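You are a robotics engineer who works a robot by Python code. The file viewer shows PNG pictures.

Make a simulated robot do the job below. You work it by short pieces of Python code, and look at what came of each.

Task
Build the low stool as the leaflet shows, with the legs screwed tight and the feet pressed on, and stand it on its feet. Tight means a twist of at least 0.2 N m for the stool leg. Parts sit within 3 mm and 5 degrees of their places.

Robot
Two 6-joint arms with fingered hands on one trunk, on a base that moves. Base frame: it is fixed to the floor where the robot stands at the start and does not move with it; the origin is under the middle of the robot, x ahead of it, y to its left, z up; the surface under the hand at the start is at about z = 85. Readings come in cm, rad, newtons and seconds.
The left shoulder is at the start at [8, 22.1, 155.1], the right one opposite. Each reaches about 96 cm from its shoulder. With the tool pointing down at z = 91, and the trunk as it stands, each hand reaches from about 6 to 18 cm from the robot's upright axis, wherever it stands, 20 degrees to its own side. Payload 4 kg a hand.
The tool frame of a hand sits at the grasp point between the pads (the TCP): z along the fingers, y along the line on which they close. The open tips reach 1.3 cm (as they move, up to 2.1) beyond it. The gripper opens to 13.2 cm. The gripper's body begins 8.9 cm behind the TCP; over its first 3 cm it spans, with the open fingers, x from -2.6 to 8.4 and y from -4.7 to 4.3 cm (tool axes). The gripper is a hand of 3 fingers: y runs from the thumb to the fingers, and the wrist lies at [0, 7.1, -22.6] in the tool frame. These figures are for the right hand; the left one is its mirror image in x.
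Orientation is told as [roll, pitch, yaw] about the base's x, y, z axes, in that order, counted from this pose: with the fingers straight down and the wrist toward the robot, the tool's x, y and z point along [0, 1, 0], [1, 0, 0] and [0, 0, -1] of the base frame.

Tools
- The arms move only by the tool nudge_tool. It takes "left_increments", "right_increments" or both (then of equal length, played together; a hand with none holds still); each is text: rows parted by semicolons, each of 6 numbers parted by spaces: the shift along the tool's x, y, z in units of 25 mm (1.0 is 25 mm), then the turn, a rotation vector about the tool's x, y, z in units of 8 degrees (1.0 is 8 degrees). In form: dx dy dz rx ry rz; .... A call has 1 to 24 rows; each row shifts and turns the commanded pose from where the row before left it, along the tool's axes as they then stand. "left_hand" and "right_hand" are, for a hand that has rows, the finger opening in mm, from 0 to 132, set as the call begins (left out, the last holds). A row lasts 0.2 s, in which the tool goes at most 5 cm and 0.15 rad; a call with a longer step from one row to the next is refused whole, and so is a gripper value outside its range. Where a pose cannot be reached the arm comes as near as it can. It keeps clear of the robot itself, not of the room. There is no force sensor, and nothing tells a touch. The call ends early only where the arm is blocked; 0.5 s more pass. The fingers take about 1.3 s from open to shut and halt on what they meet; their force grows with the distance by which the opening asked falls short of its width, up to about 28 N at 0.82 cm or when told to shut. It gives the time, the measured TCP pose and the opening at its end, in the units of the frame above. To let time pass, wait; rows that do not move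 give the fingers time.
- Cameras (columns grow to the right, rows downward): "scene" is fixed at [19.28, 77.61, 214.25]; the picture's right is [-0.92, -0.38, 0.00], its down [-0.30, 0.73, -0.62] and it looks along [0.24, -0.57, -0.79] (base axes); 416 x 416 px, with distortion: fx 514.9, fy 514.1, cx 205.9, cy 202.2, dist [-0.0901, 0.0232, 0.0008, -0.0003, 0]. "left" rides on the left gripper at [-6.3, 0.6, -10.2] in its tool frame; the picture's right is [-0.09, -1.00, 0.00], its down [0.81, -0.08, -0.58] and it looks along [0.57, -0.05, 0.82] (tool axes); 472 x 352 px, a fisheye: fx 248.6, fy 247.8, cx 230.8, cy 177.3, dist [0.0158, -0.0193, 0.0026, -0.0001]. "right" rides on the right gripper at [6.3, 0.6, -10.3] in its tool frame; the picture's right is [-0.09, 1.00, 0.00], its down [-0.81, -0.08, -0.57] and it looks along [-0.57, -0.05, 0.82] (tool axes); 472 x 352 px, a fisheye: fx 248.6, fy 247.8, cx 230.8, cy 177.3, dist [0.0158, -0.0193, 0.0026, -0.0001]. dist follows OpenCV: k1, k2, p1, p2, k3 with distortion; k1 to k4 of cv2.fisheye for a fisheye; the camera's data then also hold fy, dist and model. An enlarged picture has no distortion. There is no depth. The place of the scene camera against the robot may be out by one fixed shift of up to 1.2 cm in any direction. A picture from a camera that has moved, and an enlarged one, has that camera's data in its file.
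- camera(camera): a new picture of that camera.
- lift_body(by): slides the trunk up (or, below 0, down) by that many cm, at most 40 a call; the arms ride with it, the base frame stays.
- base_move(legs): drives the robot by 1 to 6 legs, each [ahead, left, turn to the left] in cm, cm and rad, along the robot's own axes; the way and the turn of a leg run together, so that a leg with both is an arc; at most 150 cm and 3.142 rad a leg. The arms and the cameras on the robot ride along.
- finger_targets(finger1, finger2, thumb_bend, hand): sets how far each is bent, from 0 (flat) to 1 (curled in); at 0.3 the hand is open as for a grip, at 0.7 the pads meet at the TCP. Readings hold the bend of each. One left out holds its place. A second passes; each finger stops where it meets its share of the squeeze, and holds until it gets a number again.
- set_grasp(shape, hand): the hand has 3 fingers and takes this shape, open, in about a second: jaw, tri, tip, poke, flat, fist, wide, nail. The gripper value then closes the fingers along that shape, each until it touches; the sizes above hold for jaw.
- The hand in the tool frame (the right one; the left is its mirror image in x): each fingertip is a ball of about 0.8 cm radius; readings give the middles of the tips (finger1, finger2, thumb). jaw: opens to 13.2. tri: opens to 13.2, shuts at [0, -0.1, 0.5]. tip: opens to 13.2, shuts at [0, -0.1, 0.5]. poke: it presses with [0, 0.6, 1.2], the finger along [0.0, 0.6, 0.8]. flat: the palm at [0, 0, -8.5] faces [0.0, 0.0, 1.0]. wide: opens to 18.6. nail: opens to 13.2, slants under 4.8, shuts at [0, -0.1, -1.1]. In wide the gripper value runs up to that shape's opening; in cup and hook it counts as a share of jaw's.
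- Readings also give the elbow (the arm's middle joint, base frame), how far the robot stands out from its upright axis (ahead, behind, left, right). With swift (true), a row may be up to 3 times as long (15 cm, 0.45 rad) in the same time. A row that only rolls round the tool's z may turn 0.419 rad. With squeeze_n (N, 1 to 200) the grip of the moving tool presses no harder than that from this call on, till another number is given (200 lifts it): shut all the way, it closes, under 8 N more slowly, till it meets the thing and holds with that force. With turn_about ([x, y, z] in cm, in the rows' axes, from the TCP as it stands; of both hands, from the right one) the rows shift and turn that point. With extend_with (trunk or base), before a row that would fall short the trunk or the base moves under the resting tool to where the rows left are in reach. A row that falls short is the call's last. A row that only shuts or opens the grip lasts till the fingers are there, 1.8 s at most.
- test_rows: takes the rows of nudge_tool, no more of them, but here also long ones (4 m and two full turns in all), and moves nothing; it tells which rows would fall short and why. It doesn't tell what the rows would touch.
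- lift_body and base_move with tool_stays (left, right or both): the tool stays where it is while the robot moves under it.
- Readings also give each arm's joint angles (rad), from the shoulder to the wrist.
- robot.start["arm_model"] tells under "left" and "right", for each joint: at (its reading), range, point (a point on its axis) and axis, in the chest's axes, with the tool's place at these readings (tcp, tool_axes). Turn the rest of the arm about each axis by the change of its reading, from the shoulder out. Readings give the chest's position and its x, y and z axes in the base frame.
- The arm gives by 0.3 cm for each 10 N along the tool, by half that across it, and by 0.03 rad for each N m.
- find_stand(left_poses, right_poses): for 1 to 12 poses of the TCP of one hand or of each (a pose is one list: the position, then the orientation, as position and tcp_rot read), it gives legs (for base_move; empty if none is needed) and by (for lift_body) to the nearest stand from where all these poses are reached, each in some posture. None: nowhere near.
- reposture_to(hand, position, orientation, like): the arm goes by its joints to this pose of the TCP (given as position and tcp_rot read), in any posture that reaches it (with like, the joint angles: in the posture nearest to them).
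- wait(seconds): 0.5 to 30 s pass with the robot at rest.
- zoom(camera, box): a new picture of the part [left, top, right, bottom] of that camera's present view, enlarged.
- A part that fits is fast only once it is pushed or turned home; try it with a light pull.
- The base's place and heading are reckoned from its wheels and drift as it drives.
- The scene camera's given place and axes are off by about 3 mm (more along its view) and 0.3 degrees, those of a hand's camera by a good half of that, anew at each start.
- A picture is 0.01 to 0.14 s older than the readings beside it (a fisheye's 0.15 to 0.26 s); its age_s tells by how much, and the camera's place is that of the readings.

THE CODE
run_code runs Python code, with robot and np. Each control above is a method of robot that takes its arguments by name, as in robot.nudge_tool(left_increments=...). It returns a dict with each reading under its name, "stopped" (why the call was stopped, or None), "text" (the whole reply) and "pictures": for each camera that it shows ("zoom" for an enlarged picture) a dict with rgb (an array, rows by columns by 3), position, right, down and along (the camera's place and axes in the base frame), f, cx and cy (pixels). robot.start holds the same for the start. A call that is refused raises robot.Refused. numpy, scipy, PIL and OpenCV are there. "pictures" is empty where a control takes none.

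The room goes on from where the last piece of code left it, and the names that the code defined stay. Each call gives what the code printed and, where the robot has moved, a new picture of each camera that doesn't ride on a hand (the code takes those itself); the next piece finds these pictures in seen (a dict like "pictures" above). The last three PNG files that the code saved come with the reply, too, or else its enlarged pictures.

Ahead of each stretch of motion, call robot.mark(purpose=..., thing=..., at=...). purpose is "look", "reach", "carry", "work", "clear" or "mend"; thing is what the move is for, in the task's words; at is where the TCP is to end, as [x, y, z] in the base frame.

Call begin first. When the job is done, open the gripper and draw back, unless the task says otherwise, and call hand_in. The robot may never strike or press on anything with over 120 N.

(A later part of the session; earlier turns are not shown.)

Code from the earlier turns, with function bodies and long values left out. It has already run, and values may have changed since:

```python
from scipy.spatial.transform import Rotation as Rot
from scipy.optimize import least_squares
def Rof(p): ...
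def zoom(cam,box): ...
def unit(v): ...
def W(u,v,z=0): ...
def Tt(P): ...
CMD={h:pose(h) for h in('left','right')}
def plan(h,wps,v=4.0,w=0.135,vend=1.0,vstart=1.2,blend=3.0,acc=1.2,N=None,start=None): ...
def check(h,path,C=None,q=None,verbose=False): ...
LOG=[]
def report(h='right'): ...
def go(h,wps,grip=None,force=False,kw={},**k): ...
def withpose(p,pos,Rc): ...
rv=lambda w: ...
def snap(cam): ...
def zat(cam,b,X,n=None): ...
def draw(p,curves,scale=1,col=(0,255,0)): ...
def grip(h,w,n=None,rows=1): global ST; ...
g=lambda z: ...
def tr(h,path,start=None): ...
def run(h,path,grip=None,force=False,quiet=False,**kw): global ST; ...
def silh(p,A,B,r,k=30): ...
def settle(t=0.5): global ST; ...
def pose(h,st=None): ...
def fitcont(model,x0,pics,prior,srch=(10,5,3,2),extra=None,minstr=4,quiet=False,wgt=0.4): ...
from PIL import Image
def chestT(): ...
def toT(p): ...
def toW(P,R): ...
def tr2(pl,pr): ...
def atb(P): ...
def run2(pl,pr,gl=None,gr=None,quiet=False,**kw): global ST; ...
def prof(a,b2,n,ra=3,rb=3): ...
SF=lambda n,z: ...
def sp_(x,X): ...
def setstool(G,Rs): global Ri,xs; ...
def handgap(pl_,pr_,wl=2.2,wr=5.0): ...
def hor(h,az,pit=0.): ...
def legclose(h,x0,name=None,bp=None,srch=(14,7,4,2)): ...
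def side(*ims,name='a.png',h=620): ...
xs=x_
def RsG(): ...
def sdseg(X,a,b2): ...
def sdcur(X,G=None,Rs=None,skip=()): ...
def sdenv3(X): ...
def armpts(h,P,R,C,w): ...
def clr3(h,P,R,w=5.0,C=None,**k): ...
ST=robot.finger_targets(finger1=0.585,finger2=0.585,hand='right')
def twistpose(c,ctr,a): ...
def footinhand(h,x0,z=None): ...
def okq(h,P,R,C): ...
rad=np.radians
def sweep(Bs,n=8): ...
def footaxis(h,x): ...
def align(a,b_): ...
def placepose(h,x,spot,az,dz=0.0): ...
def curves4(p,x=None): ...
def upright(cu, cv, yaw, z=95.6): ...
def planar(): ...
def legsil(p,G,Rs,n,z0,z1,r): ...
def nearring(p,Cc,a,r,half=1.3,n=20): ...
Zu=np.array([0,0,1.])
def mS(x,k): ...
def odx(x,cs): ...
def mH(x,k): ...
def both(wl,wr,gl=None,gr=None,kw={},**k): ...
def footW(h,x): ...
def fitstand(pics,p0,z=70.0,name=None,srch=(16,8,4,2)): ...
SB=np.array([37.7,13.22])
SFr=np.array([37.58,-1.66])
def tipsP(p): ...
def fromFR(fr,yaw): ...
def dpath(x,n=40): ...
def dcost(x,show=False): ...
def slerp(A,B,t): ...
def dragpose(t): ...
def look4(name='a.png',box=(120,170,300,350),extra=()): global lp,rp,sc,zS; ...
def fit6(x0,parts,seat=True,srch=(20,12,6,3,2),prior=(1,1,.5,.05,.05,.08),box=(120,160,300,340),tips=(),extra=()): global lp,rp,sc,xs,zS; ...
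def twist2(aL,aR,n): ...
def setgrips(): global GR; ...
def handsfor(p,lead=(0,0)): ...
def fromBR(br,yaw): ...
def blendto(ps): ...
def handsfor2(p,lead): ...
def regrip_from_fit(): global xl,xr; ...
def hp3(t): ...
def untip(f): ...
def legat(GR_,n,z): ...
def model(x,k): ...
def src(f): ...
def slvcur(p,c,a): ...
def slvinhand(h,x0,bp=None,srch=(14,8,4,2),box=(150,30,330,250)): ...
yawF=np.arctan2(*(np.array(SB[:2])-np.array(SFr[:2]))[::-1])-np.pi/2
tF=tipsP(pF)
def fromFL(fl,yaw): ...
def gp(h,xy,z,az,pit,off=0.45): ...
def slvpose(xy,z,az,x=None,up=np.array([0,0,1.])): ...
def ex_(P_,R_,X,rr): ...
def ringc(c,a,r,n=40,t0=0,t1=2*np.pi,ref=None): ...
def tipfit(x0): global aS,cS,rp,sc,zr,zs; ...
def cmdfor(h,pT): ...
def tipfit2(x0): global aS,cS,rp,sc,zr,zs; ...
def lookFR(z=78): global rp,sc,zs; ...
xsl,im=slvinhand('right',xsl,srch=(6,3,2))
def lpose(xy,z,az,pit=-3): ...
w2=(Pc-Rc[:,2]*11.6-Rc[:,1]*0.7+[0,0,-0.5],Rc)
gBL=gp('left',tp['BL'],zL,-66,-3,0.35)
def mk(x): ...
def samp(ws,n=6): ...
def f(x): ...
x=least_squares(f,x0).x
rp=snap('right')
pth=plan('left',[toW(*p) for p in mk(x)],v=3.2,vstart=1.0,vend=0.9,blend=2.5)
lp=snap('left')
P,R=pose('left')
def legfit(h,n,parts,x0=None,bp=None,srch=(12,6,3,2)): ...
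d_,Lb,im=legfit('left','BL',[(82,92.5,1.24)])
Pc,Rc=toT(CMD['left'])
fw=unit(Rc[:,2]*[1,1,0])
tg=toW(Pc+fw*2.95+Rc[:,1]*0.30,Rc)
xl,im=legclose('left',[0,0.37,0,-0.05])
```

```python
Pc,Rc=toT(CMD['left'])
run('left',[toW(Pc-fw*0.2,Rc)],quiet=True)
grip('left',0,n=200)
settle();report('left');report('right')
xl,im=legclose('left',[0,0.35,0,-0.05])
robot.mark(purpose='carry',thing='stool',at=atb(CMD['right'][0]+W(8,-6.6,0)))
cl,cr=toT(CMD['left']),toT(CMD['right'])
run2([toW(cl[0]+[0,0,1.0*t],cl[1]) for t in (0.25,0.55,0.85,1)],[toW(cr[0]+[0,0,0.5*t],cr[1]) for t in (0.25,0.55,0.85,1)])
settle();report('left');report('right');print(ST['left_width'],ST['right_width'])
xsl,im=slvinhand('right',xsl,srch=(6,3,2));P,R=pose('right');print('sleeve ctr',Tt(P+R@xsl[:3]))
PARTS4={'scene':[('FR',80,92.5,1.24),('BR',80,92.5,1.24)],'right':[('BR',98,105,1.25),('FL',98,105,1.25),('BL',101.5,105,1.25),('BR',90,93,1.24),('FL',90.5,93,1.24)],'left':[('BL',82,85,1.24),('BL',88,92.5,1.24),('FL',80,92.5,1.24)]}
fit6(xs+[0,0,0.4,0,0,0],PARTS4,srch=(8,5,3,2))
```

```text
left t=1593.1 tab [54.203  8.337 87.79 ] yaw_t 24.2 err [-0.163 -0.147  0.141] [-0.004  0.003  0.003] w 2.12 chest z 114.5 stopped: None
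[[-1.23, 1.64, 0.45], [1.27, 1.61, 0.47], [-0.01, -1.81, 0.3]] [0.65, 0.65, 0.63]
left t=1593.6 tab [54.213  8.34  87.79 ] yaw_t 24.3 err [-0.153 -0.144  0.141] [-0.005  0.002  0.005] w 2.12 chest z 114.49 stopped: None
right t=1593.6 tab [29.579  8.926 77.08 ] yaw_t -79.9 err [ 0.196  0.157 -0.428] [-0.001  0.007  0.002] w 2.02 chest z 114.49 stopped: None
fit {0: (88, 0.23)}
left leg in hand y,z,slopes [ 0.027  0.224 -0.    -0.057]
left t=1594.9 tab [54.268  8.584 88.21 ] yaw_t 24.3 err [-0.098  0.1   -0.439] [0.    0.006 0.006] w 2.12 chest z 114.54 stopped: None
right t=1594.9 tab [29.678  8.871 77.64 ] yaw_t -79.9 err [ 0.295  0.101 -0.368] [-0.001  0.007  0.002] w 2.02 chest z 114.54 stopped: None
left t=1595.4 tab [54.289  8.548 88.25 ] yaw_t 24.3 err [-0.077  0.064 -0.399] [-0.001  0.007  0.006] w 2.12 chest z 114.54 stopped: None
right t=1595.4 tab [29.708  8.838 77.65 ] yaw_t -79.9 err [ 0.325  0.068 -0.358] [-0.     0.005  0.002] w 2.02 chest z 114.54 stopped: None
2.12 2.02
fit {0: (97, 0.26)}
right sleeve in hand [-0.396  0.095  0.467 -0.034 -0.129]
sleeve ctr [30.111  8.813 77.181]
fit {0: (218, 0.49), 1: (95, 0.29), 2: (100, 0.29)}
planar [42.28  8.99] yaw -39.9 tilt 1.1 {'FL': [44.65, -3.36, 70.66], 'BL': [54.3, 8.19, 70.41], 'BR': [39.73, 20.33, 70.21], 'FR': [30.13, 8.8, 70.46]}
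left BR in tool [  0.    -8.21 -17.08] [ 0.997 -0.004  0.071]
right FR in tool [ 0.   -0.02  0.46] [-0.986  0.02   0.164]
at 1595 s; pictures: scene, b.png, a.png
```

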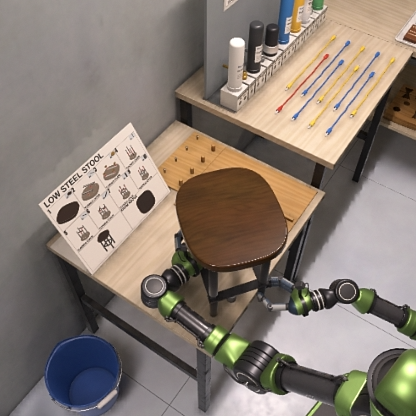

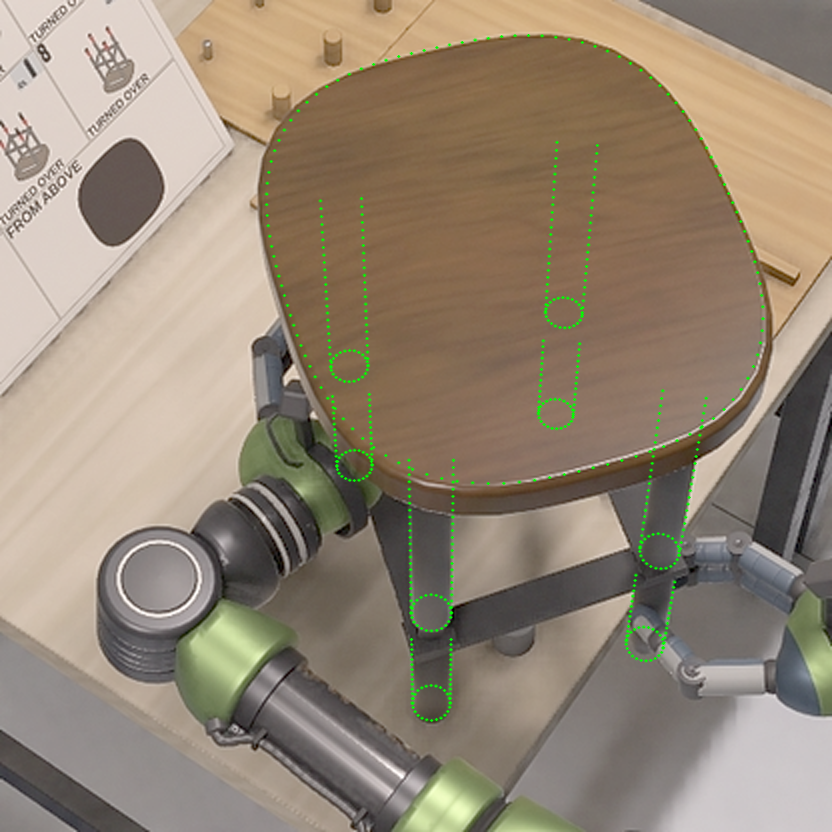

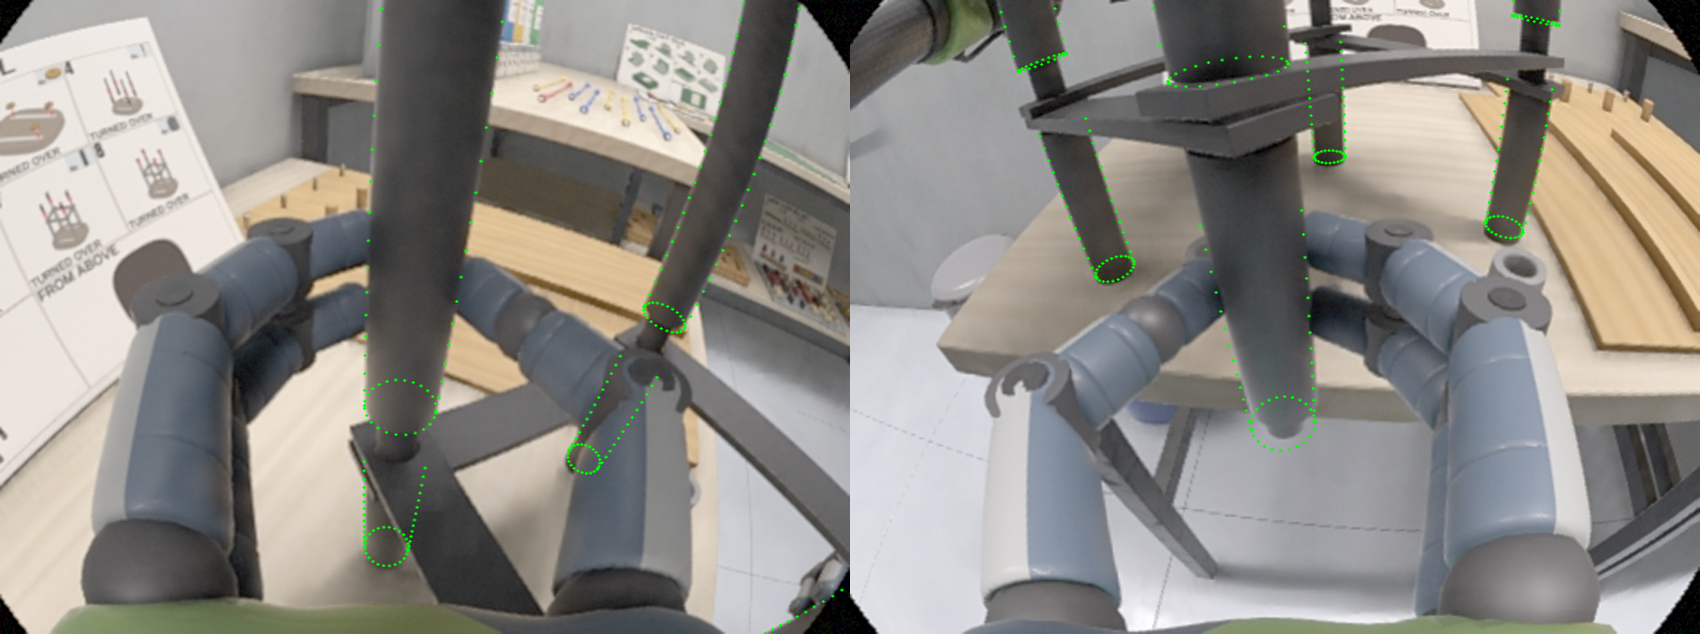

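```python
pA=np.array([42.18,8.5,rad(-39.8)]);print(tipsP(pA))
pP=fromFL(tF['FL']+[0,0.0],yawF-rad(11.5));tP=tipsP(pP);print(tP)
cl,cr=toT(CMD['left']),toT(CMD['right'])
def carry2(cl,cr,pa,pb,ts,dazR=0.,extraL=0.,dzl=0.,dzr=0.):
    L_=[];R_=[]
    for t in ts:
        p=pa+(pb-pa)*t;Q=rv([0,0,p[2]-pa[2]]);m=lambda X:np.r_[p[:2],0]+Q@(X-np.r_[pa[:2],0])
        ctr=cl[0]+cl[1]@np.array([0,xl[0],xl[1]]);Ql=rv([0,0,extraL*t])@Q
        L_.append(toW(m(ctr)+Ql@(cl[0]-ctr)+[0,0,dzl*t],Ql@cl[1]))
        ctr=cr[0]+cr[1]@np.array([0,xsl[1],xsl[2]]);Qr=rv([0,0,dazR*t])
        R_.append(toW(m(ctr)+Qr@(cr[0]-ctr)+[0,0,dzr*t],Qr@cr[1]))
    return L_,R_
for t in np.linspace(0,1,9):
    T_=tipsP(pA+(pP-pA)*t)
    print(round(t,2),{k:v.round(1).tolist() for k,v in T_.items()},'FR-SFr %.1f FR-SB %.1f BR-SB %.1f BL-F0 %.1f'%tuple(np.linalg.norm(a-np.array(b_[:2])) for a,b_ in((T_['FR'],SFr),(T_['FR'],SB),(T_['BR'],SB),(T_['BL'],(54.8,17.7)))))
L_,R_=carry2(cl,cr,pA,pP,prof(0,1,14),dazR=rad(5),extraL=rad(2))
print(check('left',L_),check('right',R_),tr2(L_,R_))
print(min(clr3('left',*toT(p),w=2.2)[1] for p in L_),min(clr3('right',*toT(p),w=2.2)[1] for p in R_))
```

```text
{'FL': array([44.639, -3.349]), 'BL': array([54.279,  8.209]), 'BR': array([39.695, 20.343]), 'FR': array([30.106,  8.798])}
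{'FL': array([56.519, -1.907]), 'BL': array([59.646, 12.815]), 'BR': array([41.084, 16.734]), 'FR': array([37.996,  2.048])}
0.0 {'FL': [44.6, -3.3], 'BL': [54.3, 8.2], 'BR': [39.7, 20.3], 'FR': [30.1, 8.8]} FR-SFr 12.9 FR-SB 8.8 BR-SB 7.4 BL-F0 9.5
0.12 {'FL': [46.2, -3.3], 'BL': [55.1, 8.8], 'BR': [39.8, 20.0], 'FR': [30.9, 7.9]} FR-SFr 11.7 FR-SB 8.6 BR-SB 7.1 BL-F0 8.9
0.25 {'FL': [47.7, -3.2], 'BL': [55.9, 9.4], 'BR': [39.9, 19.7], 'FR': [31.8, 7.1]} FR-SFr 10.5 FR-SB 8.5 BR-SB 6.8 BL-F0 8.4
0.38 {'FL': [49.2, -3.1], 'BL': [56.6, 10.0], 'BR': [40.1, 19.3], 'FR': [32.7, 6.2]} FR-SFr 9.2 FR-SB 8.6 BR-SB 6.5 BL-F0 7.9
0.5 {'FL': [50.7, -2.9], 'BL': [57.3, 10.6], 'BR': [40.2, 18.9], 'FR': [33.7, 5.3]} FR-SFr 8.0 FR-SB 8.8 BR-SB 6.2 BL-F0 7.5
0.62 {'FL': [52.2, -2.7], 'BL': [58.0, 11.2], 'BR': [40.4, 18.4], 'FR': [34.7, 4.5]} FR-SFr 6.8 FR-SB 9.2 BR-SB 5.8 BL-F0 7.3
0.75 {'FL': [53.7, -2.5], 'BL': [58.6, 11.7], 'BR': [40.6, 17.9], 'FR': [35.8, 3.7]} FR-SFr 5.6 FR-SB 9.7 BR-SB 5.5 BL-F0 7.1
0.88 {'FL': [55.1, -2.2], 'BL': [59.1, 12.3], 'BR': [40.8, 17.3], 'FR': [36.9, 2.8]} FR-SFr 4.6 FR-SB 10.4 BR-SB 5.2 BL-F0 6.9
1.0 {'FL': [56.5, -1.9], 'BL': [59.6, 12.8], 'BR': [41.1, 16.7], 'FR': [38.0, 2.0]} FR-SFr 3.7 FR-SB 11.2 BR-SB 4.9 BL-F0 6.9
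(0.222, 0.05, array([ 0.109,  0.557,  0.   ,  1.282,  1.448, -1.289,  0.321])) (0.498, 0.03, array([-0.093, -0.03 ,  0.   ,  1.855,  1.294, -1.103,  0.458])) every row is in reach
left fingertips at the last pose, as now bent (base frame): [[63.7, -4.8, 89.9], [63.6, -4.7, 87.5], [60.8, -6.7, 88.8]]
right fingertips at the last pose, as now bent (base frame): [[38.7, -11.9, 79.1], [38.3, -11.9, 76.7], [38.4, -8.5, 77.9]]
12.2 5.7
at 1595 s; pictures: scene
```

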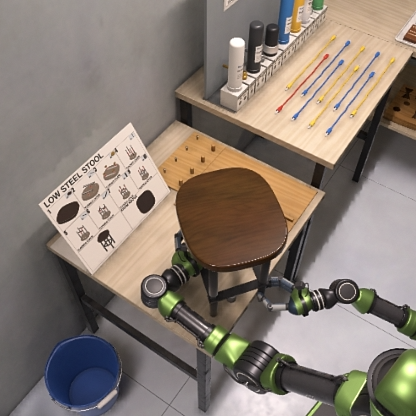

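```python
L_,R_=carry2(cl,cr,pA,pP,prof(0,0.55,10,3,2),dazR=rad(5),extraL=rad(2))
R_=[(p[0]+[0,0,min(0.15,0.06*(i+1))],p[1]) for i,p in enumerate(R_)]
run2(L_,R_);settle();report('left');report('right');print(ST['left_width'],ST['right_width'])
xsl,im=slvinhand('right',xsl,srch=(6,3,2));P,R=pose('right');print('sleeve ctr',Tt(P+R@xsl[:3]))
xl,_=legclose('left',xl)
G_,R0=upright(*(pA+(pP-pA)*0.55));setstool(G_+[0,0.2,0.4],R0)
fit6(xs,PARTS4,srch=(14,8,5,3,2))
```

```text
left t=1597.8 tab [57.288 11.14  88.66 ] yaw_t 40.3 err [-0.294  0.033  0.011] [ 0.002  0.007 -0.002] w 2.09 chest z 114.55 stopped: None
right t=1597.8 tab [33.673  5.02  77.65 ] yaw_t -77.1 err [ 0.272  0.131 -0.508] [-0.002  0.008  0.003] w 2.02 chest z 114.55 stopped: None
left t=1598.3 tab [57.298 11.142 88.66 ] yaw_t 40.3 err [-0.284  0.036  0.011] [ 0.002  0.007 -0.002] w 2.09 chest z 114.55 stopped: None
right t=1598.3 tab [33.688  5.004 77.63 ] yaw_t -77.1 err [ 0.287  0.114 -0.528] [-0.002  0.008  0.003] w 2.02 chest z 114.55 stopped: None
2.09 2.02
fit {0: (102, 0.32)}
right sleeve in hand [-0.494  0.127  0.463 -0.063 -0.169]
sleeve ctr [34.077  4.963 77.064]
fit {0: (88, 0.25)}
left leg in hand y,z,slopes [ 0.043 -0.037 -0.003 -0.092]
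fit {0: (215, 0.3), 1: (87, 0.28), 2: (100, 0.22)}
planar [45.42  8.57] yaw -25.1 tilt 2.5 {'FL': [51.43, -3.18, 71.16], 'BL': [57.8, 10.45, 70.82], 'BR': [40.61, 18.44, 70.11], 'FR': [34.28, 4.84, 70.46]}
left BR in tool [  0.    -7.92 -17.24] [ 0.995 -0.001  0.101]
right FR in tool [0.   0.   0.44] [-0.981  0.041  0.188]
at 1598 s; pictures: scene, b.png, a.png
```

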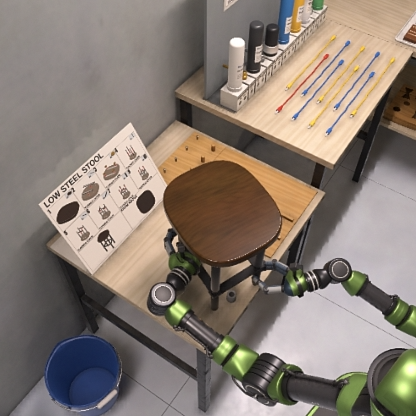

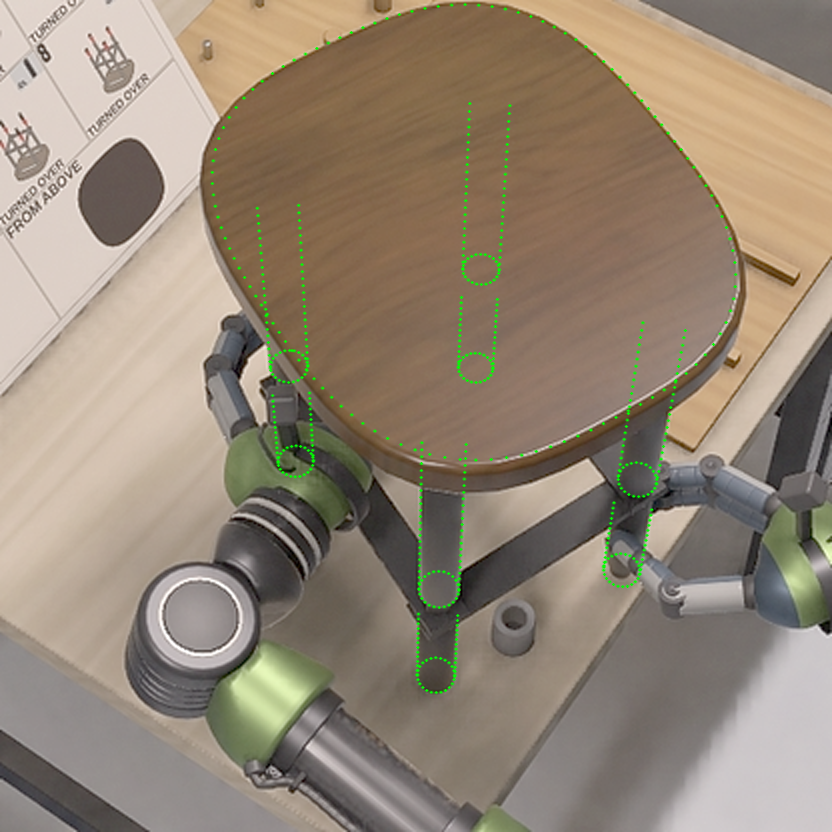

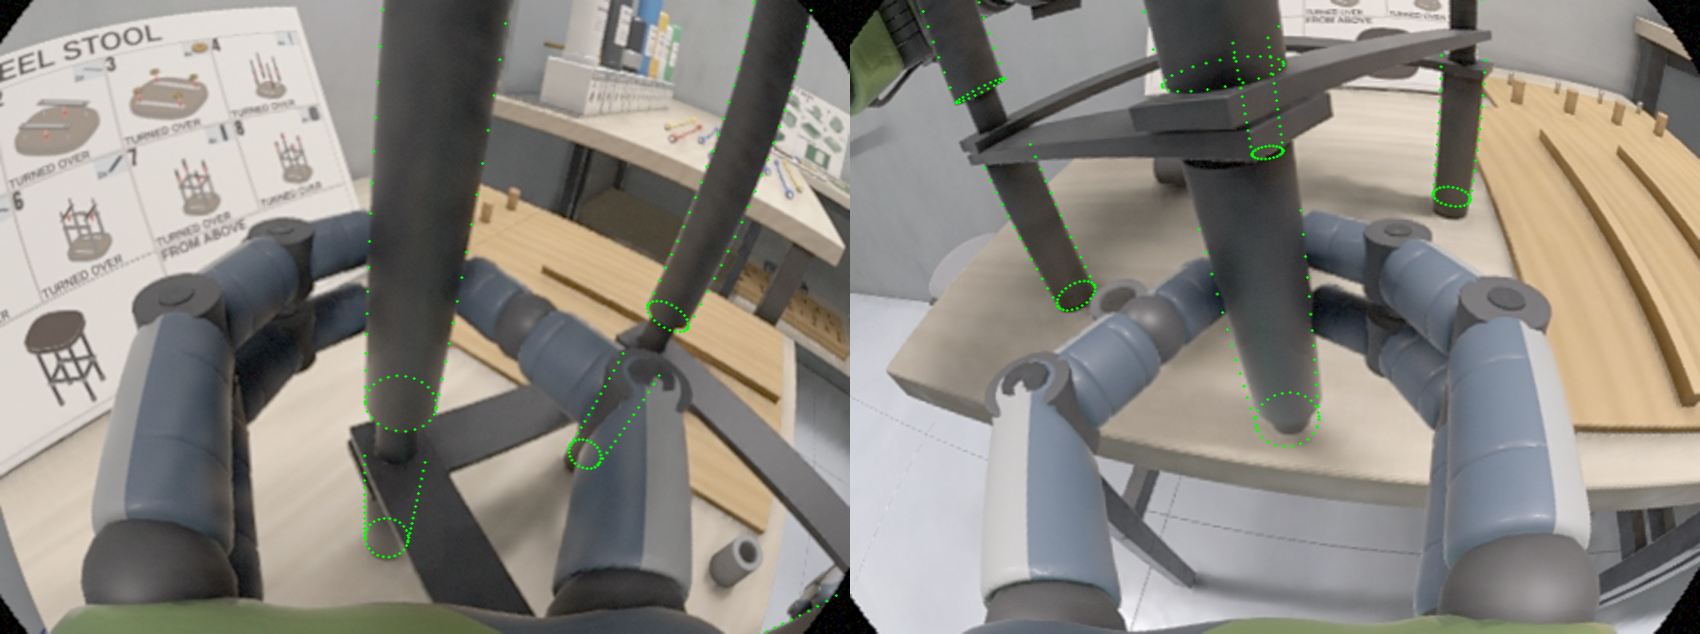

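```python
xl0=xl.copy();xl=np.array([0.027,0.224,0,0]);xs_keep=xsl.copy();xsl=np.array([-0.396,0.095,0.467,-0.034,-0.129])
ts=prof(0.55,1.0,9,2,3)
L_,R_=carry2(cl,cr,pA,pP,ts,dazR=rad(5),extraL=rad(2))
xl=xl0;xsl=xs_keep
f_=(ts-0.55)/0.45
L_=[(p[0]+W(-0.1*k,0.1*k,-0.45*min(1,2*k)),p[1]) for k,p in zip(f_,L_)];R_=[(p[0]+W(-0.15*k,0.15*k,0.15-0.15*k),p[1]) for k,p in zip(f_,R_)]
L_+=[(L_[-1][0]+[0,0,-0.75*t],L_[-1][1]) for t in (0.35,0.75,1)];R_+=[(R_[-1][0]+[0,0,-0.9*t],R_[-1][1]) for t in (0.35,0.75,1)]
run2(L_,R_);settle();report('left');report('right');print(ST['left_width'],ST['right_width'])
xsl,im=slvinhand('right',xsl,srch=(8,4,2));P,R=pose('right');print('sleeve ctr',Tt(P+R@xsl[:3]))
xl,_=legclose('left',xl)
G_,R0=upright(*pP);setstool(G_+[0,0.0,0.1],R0)
PARTS4['right']=[('BR',98,105,1.25),('FL',98,105,1.25),('BR',90,93,1.24),('FL',90.5,93,1.24)]
fit6(xs,PARTS4,srch=(14,8,5,3,2),box=(120,140,300,320))
```

```text
left t=1601.2 tab [59.357 13.199 87.8  ] yaw_t 54.3 err [-0.133  0.006  0.351] [0.003 0.001 0.007] w 2.08 chest z 114.66 stopped: None
right t=1601.2 tab [37.624  1.989 77.09 ] yaw_t -75.1 err [ 0.452 -0.026 -0.018] [ 0.002  0.003 -0.002] w 2.03 chest z 114.66 stopped: None
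left t=1601.8 tab [59.35  13.186 87.81 ] yaw_t 54.3 err [-0.14  -0.006  0.361] [0.003 0.001 0.007] w 2.08 chest z 114.65 stopped: None
right t=1601.8 tab [37.528  2.035 76.92 ] yaw_t -75.2 err [ 0.356  0.02  -0.188] [ 0.004  0.005 -0.003] w 2.03 chest z 114.65 stopped: None
2.08 2.03
fit {0: (104, 0.22)}
right sleeve in hand [-0.636  0.119  0.526 -0.022 -0.158]
sleeve ctr [37.954  2.028 76.203]
fit {0: (87, 0.1)}
left leg in hand y,z,slopes [ 0.057  0.021  0.001 -0.077]
fit {0: (220, 0.47), 1: (84, 0.31), 2: (99, 0.44)}
planar [48.76  7.63] yaw -11.3 tilt 0.2 {'FL': [56.5, -1.58, 70.02], 'BL': [59.43, 13.19, 70.01], 'BR': [40.81, 16.85, 70.09], 'FR': [37.93, 2.12, 70.09]}
left BR in tool [  0.    -7.83 -17.15] [ 0.999 -0.004  0.052]
right FR in tool [0.   0.03 0.44] [-0.986  0.004  0.166]
at 1602 s; pictures: scene, b.png, a.png
```

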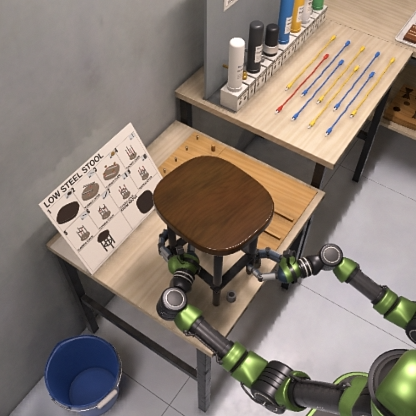

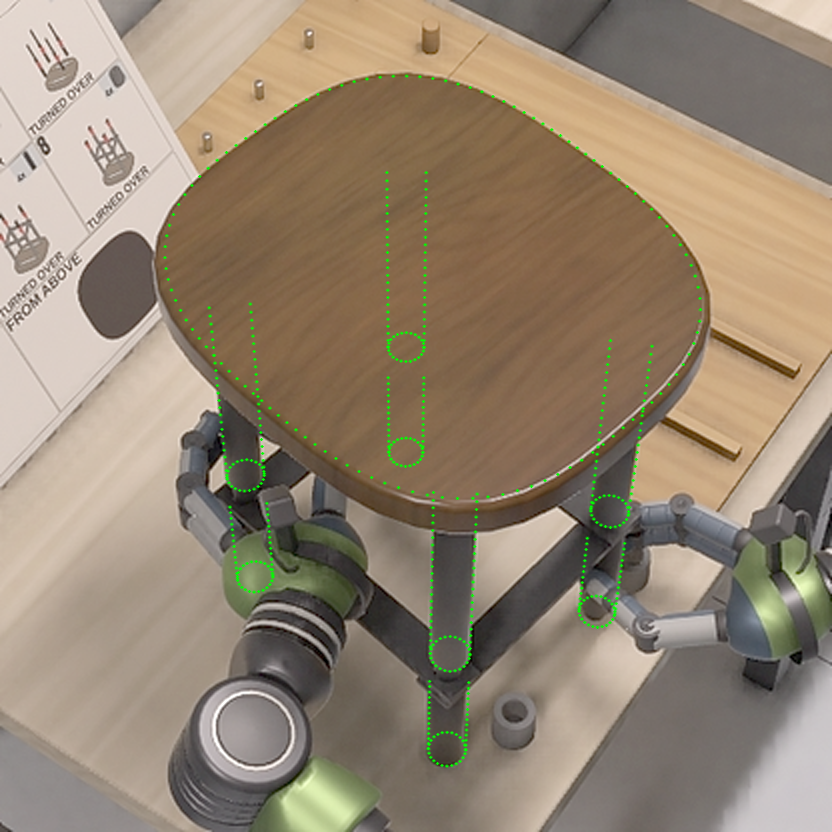

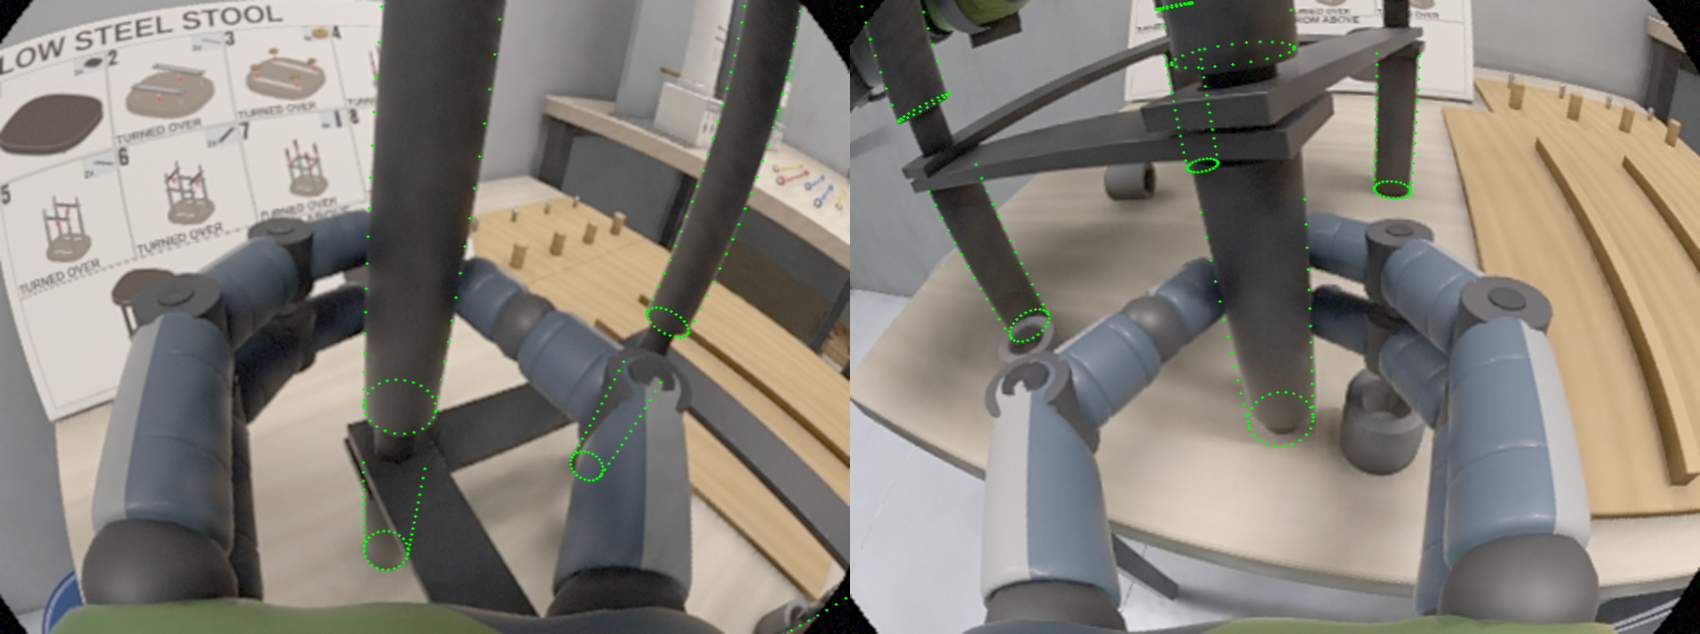

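```python
c=toT(CMD['left']);P_,R_=toT(pose('left'));c0=c[0]+R_@np.array([0,xl[0],xl[1]])
for a in (0,0.1,0.15,0.2,0.25,0.3):
    print(a,clr3('left',*toT(twistpose(c,c0,a)),w=2.2,skip=('BL',)),clr3('left',*toT(twistpose(c,c0,a)),w=5.5,skip=('BL',)))
print(ST['left_joint angles'])
# earlier twist logs
for h_,cm,st in LOG[-400:]:
    pass
print(len(LOG))
```

```text
0 (2.6, 11.7, 0.72) (2.6, 11.7, 0.72)
0.1 (0.8, 11.6, 0.84) (0.8, 11.6, 0.84)
0.15 (-0.1, 11.6, 0.9) (-0.1, 11.6, 0.9)
0.2 (-1.0, 11.7, 0.96) (-1.0, 11.7, 0.96)
0.25 (-1.9, 11.8, 1.02) (-1.9, 11.8, 1.02)
0.3 (-2.7, 12.0, 1.09) (-2.7, 12.0, 1.09)
[0.112, 0.538, 0.0, 1.293, 1.447, -1.286, 0.314]
442
at 1602 s; pictures: none, as the robot has not moved
```

```python
def lagz(h):
    P,R=pose(h);return Tt(Rot.from_matrix(R@CMD[h][1].T).as_rotvec())[2]
robot.mark(purpose='work',thing='stool leg',at=atb(CMD['left'][0]))
lp0=snap('left');z0=withpose(zoom('left',(150,150,290,290)),lp0['position'],Rof(lp0))
print('lag0',lagz('left'))
c=(c[0]+[0,0,0.15],c[1]);c0=c0+[0,0,0.15]
run('left',[twistpose(c,c0,t) for t in (0.02,0.05,0.08,0.11,0.13)]);print('lag',lagz('left'))
settle();print('lag',lagz('left'),ST['left_width'],ST['left_fingertips']);report('left')
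xl,im=legclose('left',xl);sc=snap('scene');zs=withpose(zoom('scene',(150,220,270,320)),sc['position'],Rof(sc));side(im,g(zs),name='a.png')
```

```text
lag0 0.007211381823875809
left t=1603.1 tab [59.349 13.155 87.92 ] yaw_t 61.1 err [-0.147 -0.031  0.321] [ 0.001  0.002 -0.003] w 2.08 chest z 114.65 stopped: None
lag -0.002791047275464421
lag -0.0007893295871616768 2.08 [[-1.26, 1.71, 0.62], [1.2, 1.68, 0.53], [-0.04, -1.66, 0.18]]
left t=1603.6 tab [59.349 13.155 87.92 ] yaw_t 61.2 err [-0.147 -0.031  0.321] [ 0.003  0.003 -0.001] w 2.08 chest z 114.65 stopped: None
fit {0: (86, 0.05)}
left leg in hand y,z,slopes [ 0.171  0.011 -0.002 -0.067]
at 1604 s; pictures: scene, a.png
```

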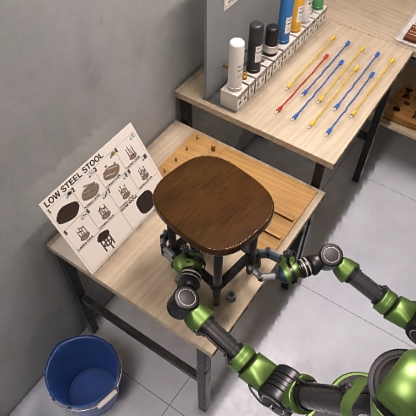

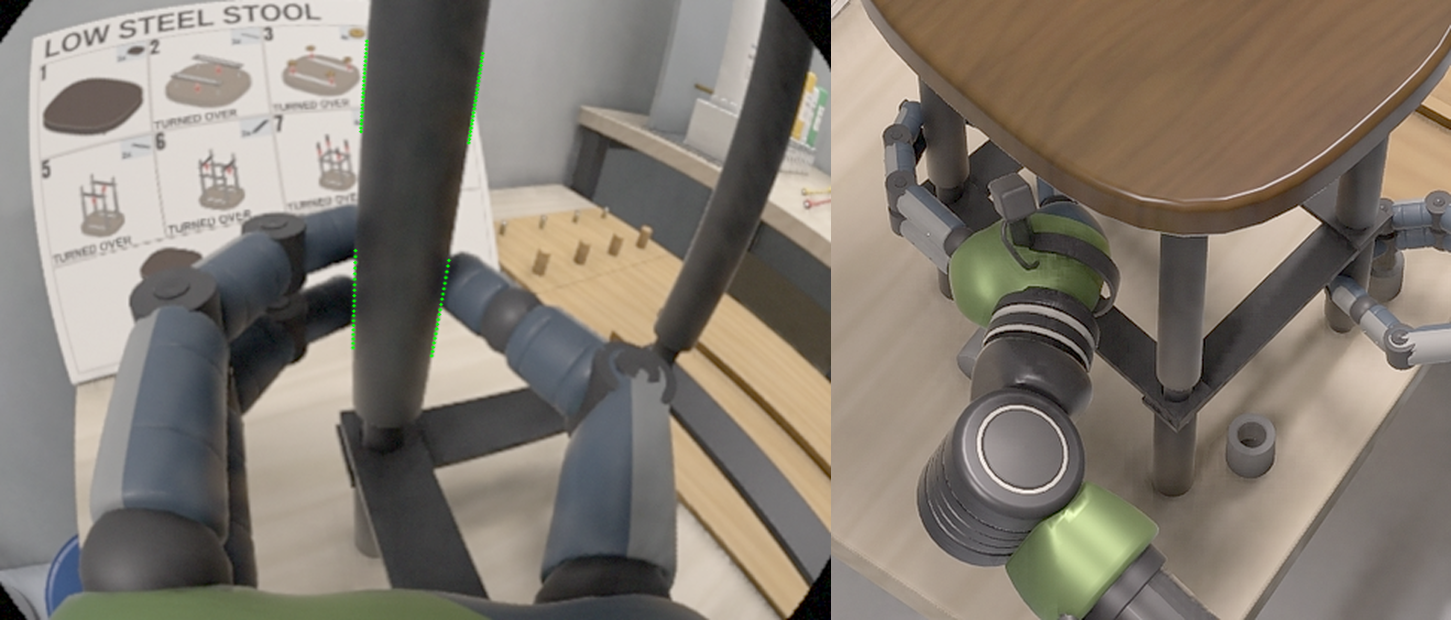

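```python
plP=planar().copy();plP[:2]=[48.68,7.63];G_,R0=upright(*plP);setstool(G_,R0);tp=tipsP(plP);print(tp)
C_=chestT();Pc,Rc=toT(CMD['left'])
def feetclr(X,rr,spots): return min((sdseg(X,np.r_[s[:2],70.5],np.r_[s[:2],71.6])-1.6-rr).min() for s in spots)
gBR=gp('left',tp['BR'],75.7,-20,-9,0.4);w6=(gBR[0]-gBR[1][:,2]*3.0,gBR[1])
w1=(Pc-Rc[:,2]*3.2,hor('left',rad(-38),rad(-3)))
def mk(x): return [w1]+[lpose(x[4*i:4*i+2],x[4*i+2],x[4*i+3]*10,-4-1.5*i) for i in range(3)]+[w6]
x0=np.array([50,22,87,-4.0,40,26,84,-3.0,35.5,21,77.5,-2.2])
def f(x):
    r=[]
    for p in samp(mk(x)):
        X,rr,q,ex=armpts('left',*p,C_,5.5);r+=[max(0,2.0-(sdcur(X)-rr).min()),20*max(0,0.16-okq('left',*p,C_)),max(0,1.5-feetclr(X,rr,[SB])),max(0,2.0-(sdenv3(X)-rr).min())]
    return np.r_[r,0.1*(x-x0)]
x=least_squares(f,x0).x;print(x.round(1))
pth=plan('left',[toW(*p) for p in mk(x)],v=3.2,vstart=0.8,vend=0.9,blend=2.5)
print(len(pth),check('left',pth),tr('left',pth))
for p in pth+[toW(*gBR)]:
    X,rr,q,ex=armpts('left',*toT(p),C_,5.5);print(Tt(p[0]).round(1),clr3('left',*toT(p),w=5.5),round(float(feetclr(X,rr,[SB])),1),round(float(okq('left',*toT(p),chestT())),2),round(handgap(p,CMD['right'],5.5,2.2),1))
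```

```text
{'FL': array([56.502, -1.604]), 'BL': array([59.448, 13.155]), 'BR': array([40.839, 16.846]), 'FR': array([37.931,  2.123])}
[50.1 22.3 87.  -4.2 40.1 26.2 84.  -3.1 35.5 21.  77.5 -2.2]
14 (0.444, 0.14, array([ 0.062, -0.194,  0.   ,  1.955,  1.295, -0.988,  0.411])) (True, 'every row is in reach')
[58.6 13.7 87.7] (1.3, 11.7, 0.8) 14.7 0.8 17.3
[56.8 14.9 87.7] (1.9, 12.0, 0.67) 15.6 0.67 17.5
[54.7 17.  87.5] (2.8, 12.5, 0.59) 15.9 0.59 17.4
[52.8 19.2 87.3] (3.3, 13.4, 0.52) 16.0 0.52 17.8
[50.8 21.4 87. ] (2.4, 14.2, 0.46) 15.7 0.46 18.4
[48.3 23.  86.5] (2.4, 13.9, 0.45) 15.1 0.45 18.2
[45.7 24.  85.7] (2.0, 13.3, 0.47) 14.1 0.47 17.5
[43.  25.1 84.9] (3.0, 12.8, 0.49) 13.4 0.49 17.2
[40.3 25.6 83.7] (3.8, 11.6, 0.53) 12.7 0.53 16.7
[38.5 24.4 81.8] (2.7, 9.7, 0.58) 10.4 0.52 14.7
[37.1 22.8 79.7] (2.9, 7.6, 0.56) 7.9 0.39 12.6
[36.  20.9 77.7] (3.7, 5.6, 0.56) 5.4 0.32 10.4
[36.9 19.  76.7] (2.8, 4.6, 0.59) 3.3 0.35 8.4
[37.7 18.  76.2] (2.3, 4.1, 0.61) 2.4 0.38 7.3
[40.5 17.  75.8] (1.4, 3.6, 0.7) 1.8 0.49 6.6
at 1604 s; pictures: scene
```

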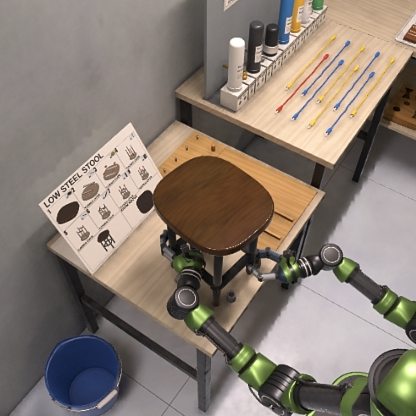

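```python
robot.mark(purpose='clear',thing='stool leg',at=atb(toW(*w1)[0]))
grip('left',55)
robot.mark(purpose='reach',thing='sleeve',at=atb(toW(*gBR)[0]))
run('left',pth);settle();report('left');report('right')
lp=snap('left');P,R=pose('left')
d_,Lb,im=legfit('left','BR',[(97.2,105.5,1.25)]);print(d_,Lb);Lb[2]=75.7;print(R.T@(W(*Lb)-P))
rp=snap('right');sc=snap('scene');zs=withpose(zoom('scene',(170,240,290,340)),sc['position'],Rof(sc))
side(im,g(zs),name='a.png',h=700)
```

```text
left t=1605.0 tab [59.133 13.073 87.75 ] yaw_t 61.3 err [-0.362 -0.113  0.151] [0.003 0.005 0.   ] w 5.41 chest z 114.64 stopped: None
[[-1.19, 3.58, 0.56], [1.24, 3.51, 0.56], [0.02, -3.6, 0.36]] [0.53, 0.53, 0.54]
left t=1608.3 tab [37.227 18.023 76.3  ] yaw_t 70.0 err [-0.456  0.028  0.068] [ 0.001 -0.003  0.   ] w 5.43 chest z 114.74 stopped: None
left t=1608.8 tab [37.234 18.036 76.31 ] yaw_t 70.0 err [-0.449  0.041  0.078] [-0.001 -0.002  0.   ] w 5.43 chest z 114.74 stopped: None
right t=1608.8 tab [37.486  2.034 76.95 ] yaw_t -75.2 err [ 0.314  0.019 -0.158] [ 0.005  0.004 -0.003] w 2.03 chest z 114.74 stopped: None
fit {0: (81, 0.01)}
[ 0.214 -0.061] [41.053 16.785 87.3  ]
[-0.017  0.131  4.062]
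at 1609 s; pictures: scene, a.png
```

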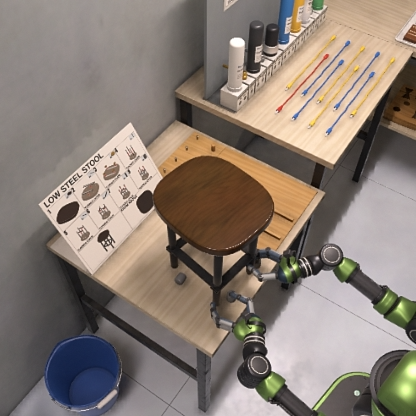

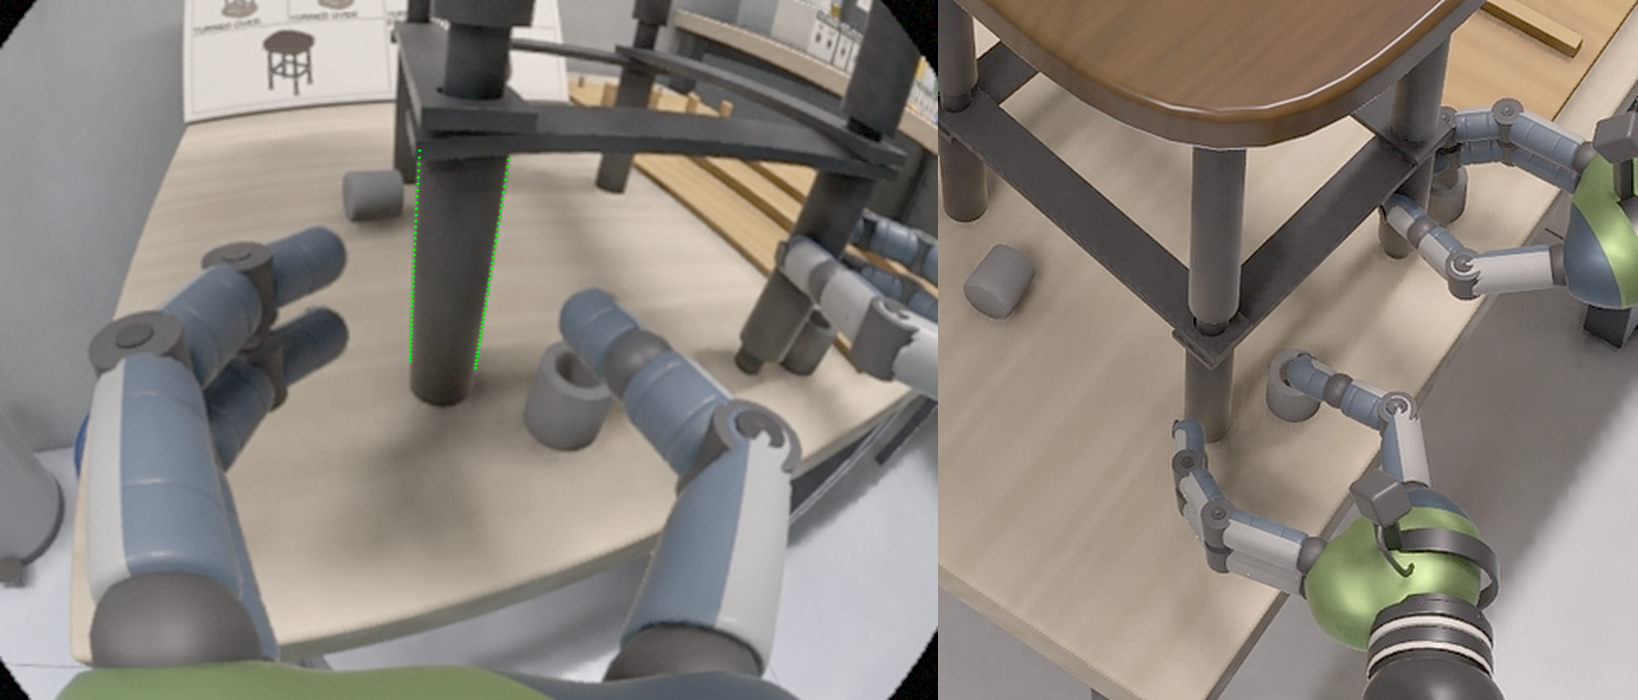

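```python
def footring(p,c,top=72.95):
    C0=W(c[0],c[1],top+c[2]);return [ringc(C0,Zu,1.40,40),ringc(C0,Zu,0.87,30)]+silh(p,C0-0.3*Zu,C0-2.6*Zu,1.47,10)+[ringc(C0-2.78*Zu,Zu,1.53,16,-0.9,0.9,p['position'])]
zl=zat('left',lp,W(SB[0],SB[1],71.5),70);zr=zat('right',rp,W(SFr[0],SFr[1],71.5),70)
xB,imB=fitstand([zl],SB);xF,imF=fitstand([zr],SFr);print(xB,xF)
zl2=zat('left',lp,W(37.8,0.3,71.5),70)
side(imB[0],imF[0],draw(dict(zl2,rgb=g(zl2)),footring(zl2,xF),1.5),name='a.png',h=600)
```

```text
[37.616 13.137  0.001] [37.492 -1.752 -0.017]
at 1609 s; pictures: a.png
```

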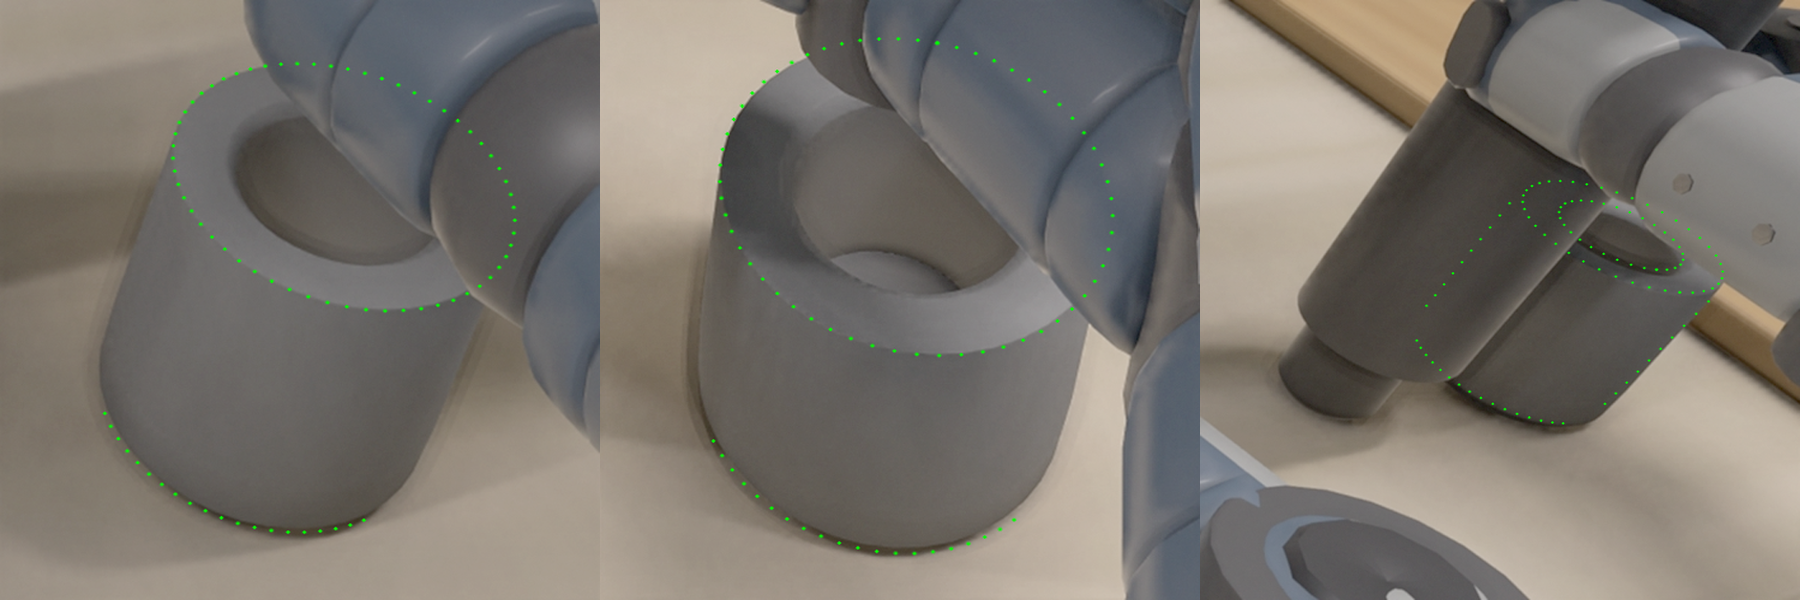

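```python
Pc,Rc=toT(CMD['left']);P,R=toT(pose('left'))
want=np.r_[40.97,16.80,75.7]-R[:,2]*0.38
tg=toW(Pc+(want-P)-unit(Rc[:,2]*[1,1,0])*0.12,Rc)
go('left',[tg],v=1.5,vstart=0.9,vend=0.5,grip=42)
settle()
def slvfitL(h,x0,srch=(14,8,4,2),box=(150,30,330,250),top=True,bp=None):
    bp=bp or snap(h);z=withpose(zoom(h,box),bp['position'],Rof(bp));P,R=pose(h);sg=1 if h=='right' else -1
    ca=lambda x:(P+R@x[:3],R@unit(np.array([sg,x[3],x[4]])))
    def model(x,k):
        c,a=ca(x);v=z['position']-c;f1=unit(v-a*(v@a));f2=np.cross(a,f1);t2=np.linspace(-1.0,1.0,20)
        return silh(z,c+a*2.6,c+a*3.9,1.25,14)+silh(z,c-a*4.5,c-a*2.2,1.25,14)+[c-a*4.8+1.25*(np.cos(t2)[:,None]*f1+np.sin(t2)[:,None]*f2)]
    x=fitcont(model,np.array(x0,float),[z],np.array([.3,.4,.4,.05,.05]),srch=srch,minstr=1.5);c,a=ca(x);print(h,'sleeve in hand',x.round(3),'ctr',Tt(c).round(2),'axis',Tt(a).round(3))
    return x,draw(dict(z,rgb=g(z)),model(x,0),900/z['rgb'].shape[0])
xll,im=slvfitL('left',[0.9,0,0.55,0,-0.157]);print(ST['left_fingertips'])
Image.fromarray(im).save('a.png')
```

```text
left t=1609.9 tab [40.666 16.956 75.82 ] yaw_t 70.0 err [-0.288  0.028  0.14 ] [ 0.001 -0.003  0.   ] w 4.11 chest z 114.74 stopped: None
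fit {0: (76, 0.2)}
left sleeve in hand [ 0.977  0.027  0.49   0.001 -0.146] ctr [40.98 16.84 74.76] axis [ 0.008 -0.004  1.   ]
[[-1.23, 2.9, 0.51], [1.17, 2.88, 0.53], [-0.04, -2.99, 0.41]]
at 1610 s; pictures: scene, a.png
```

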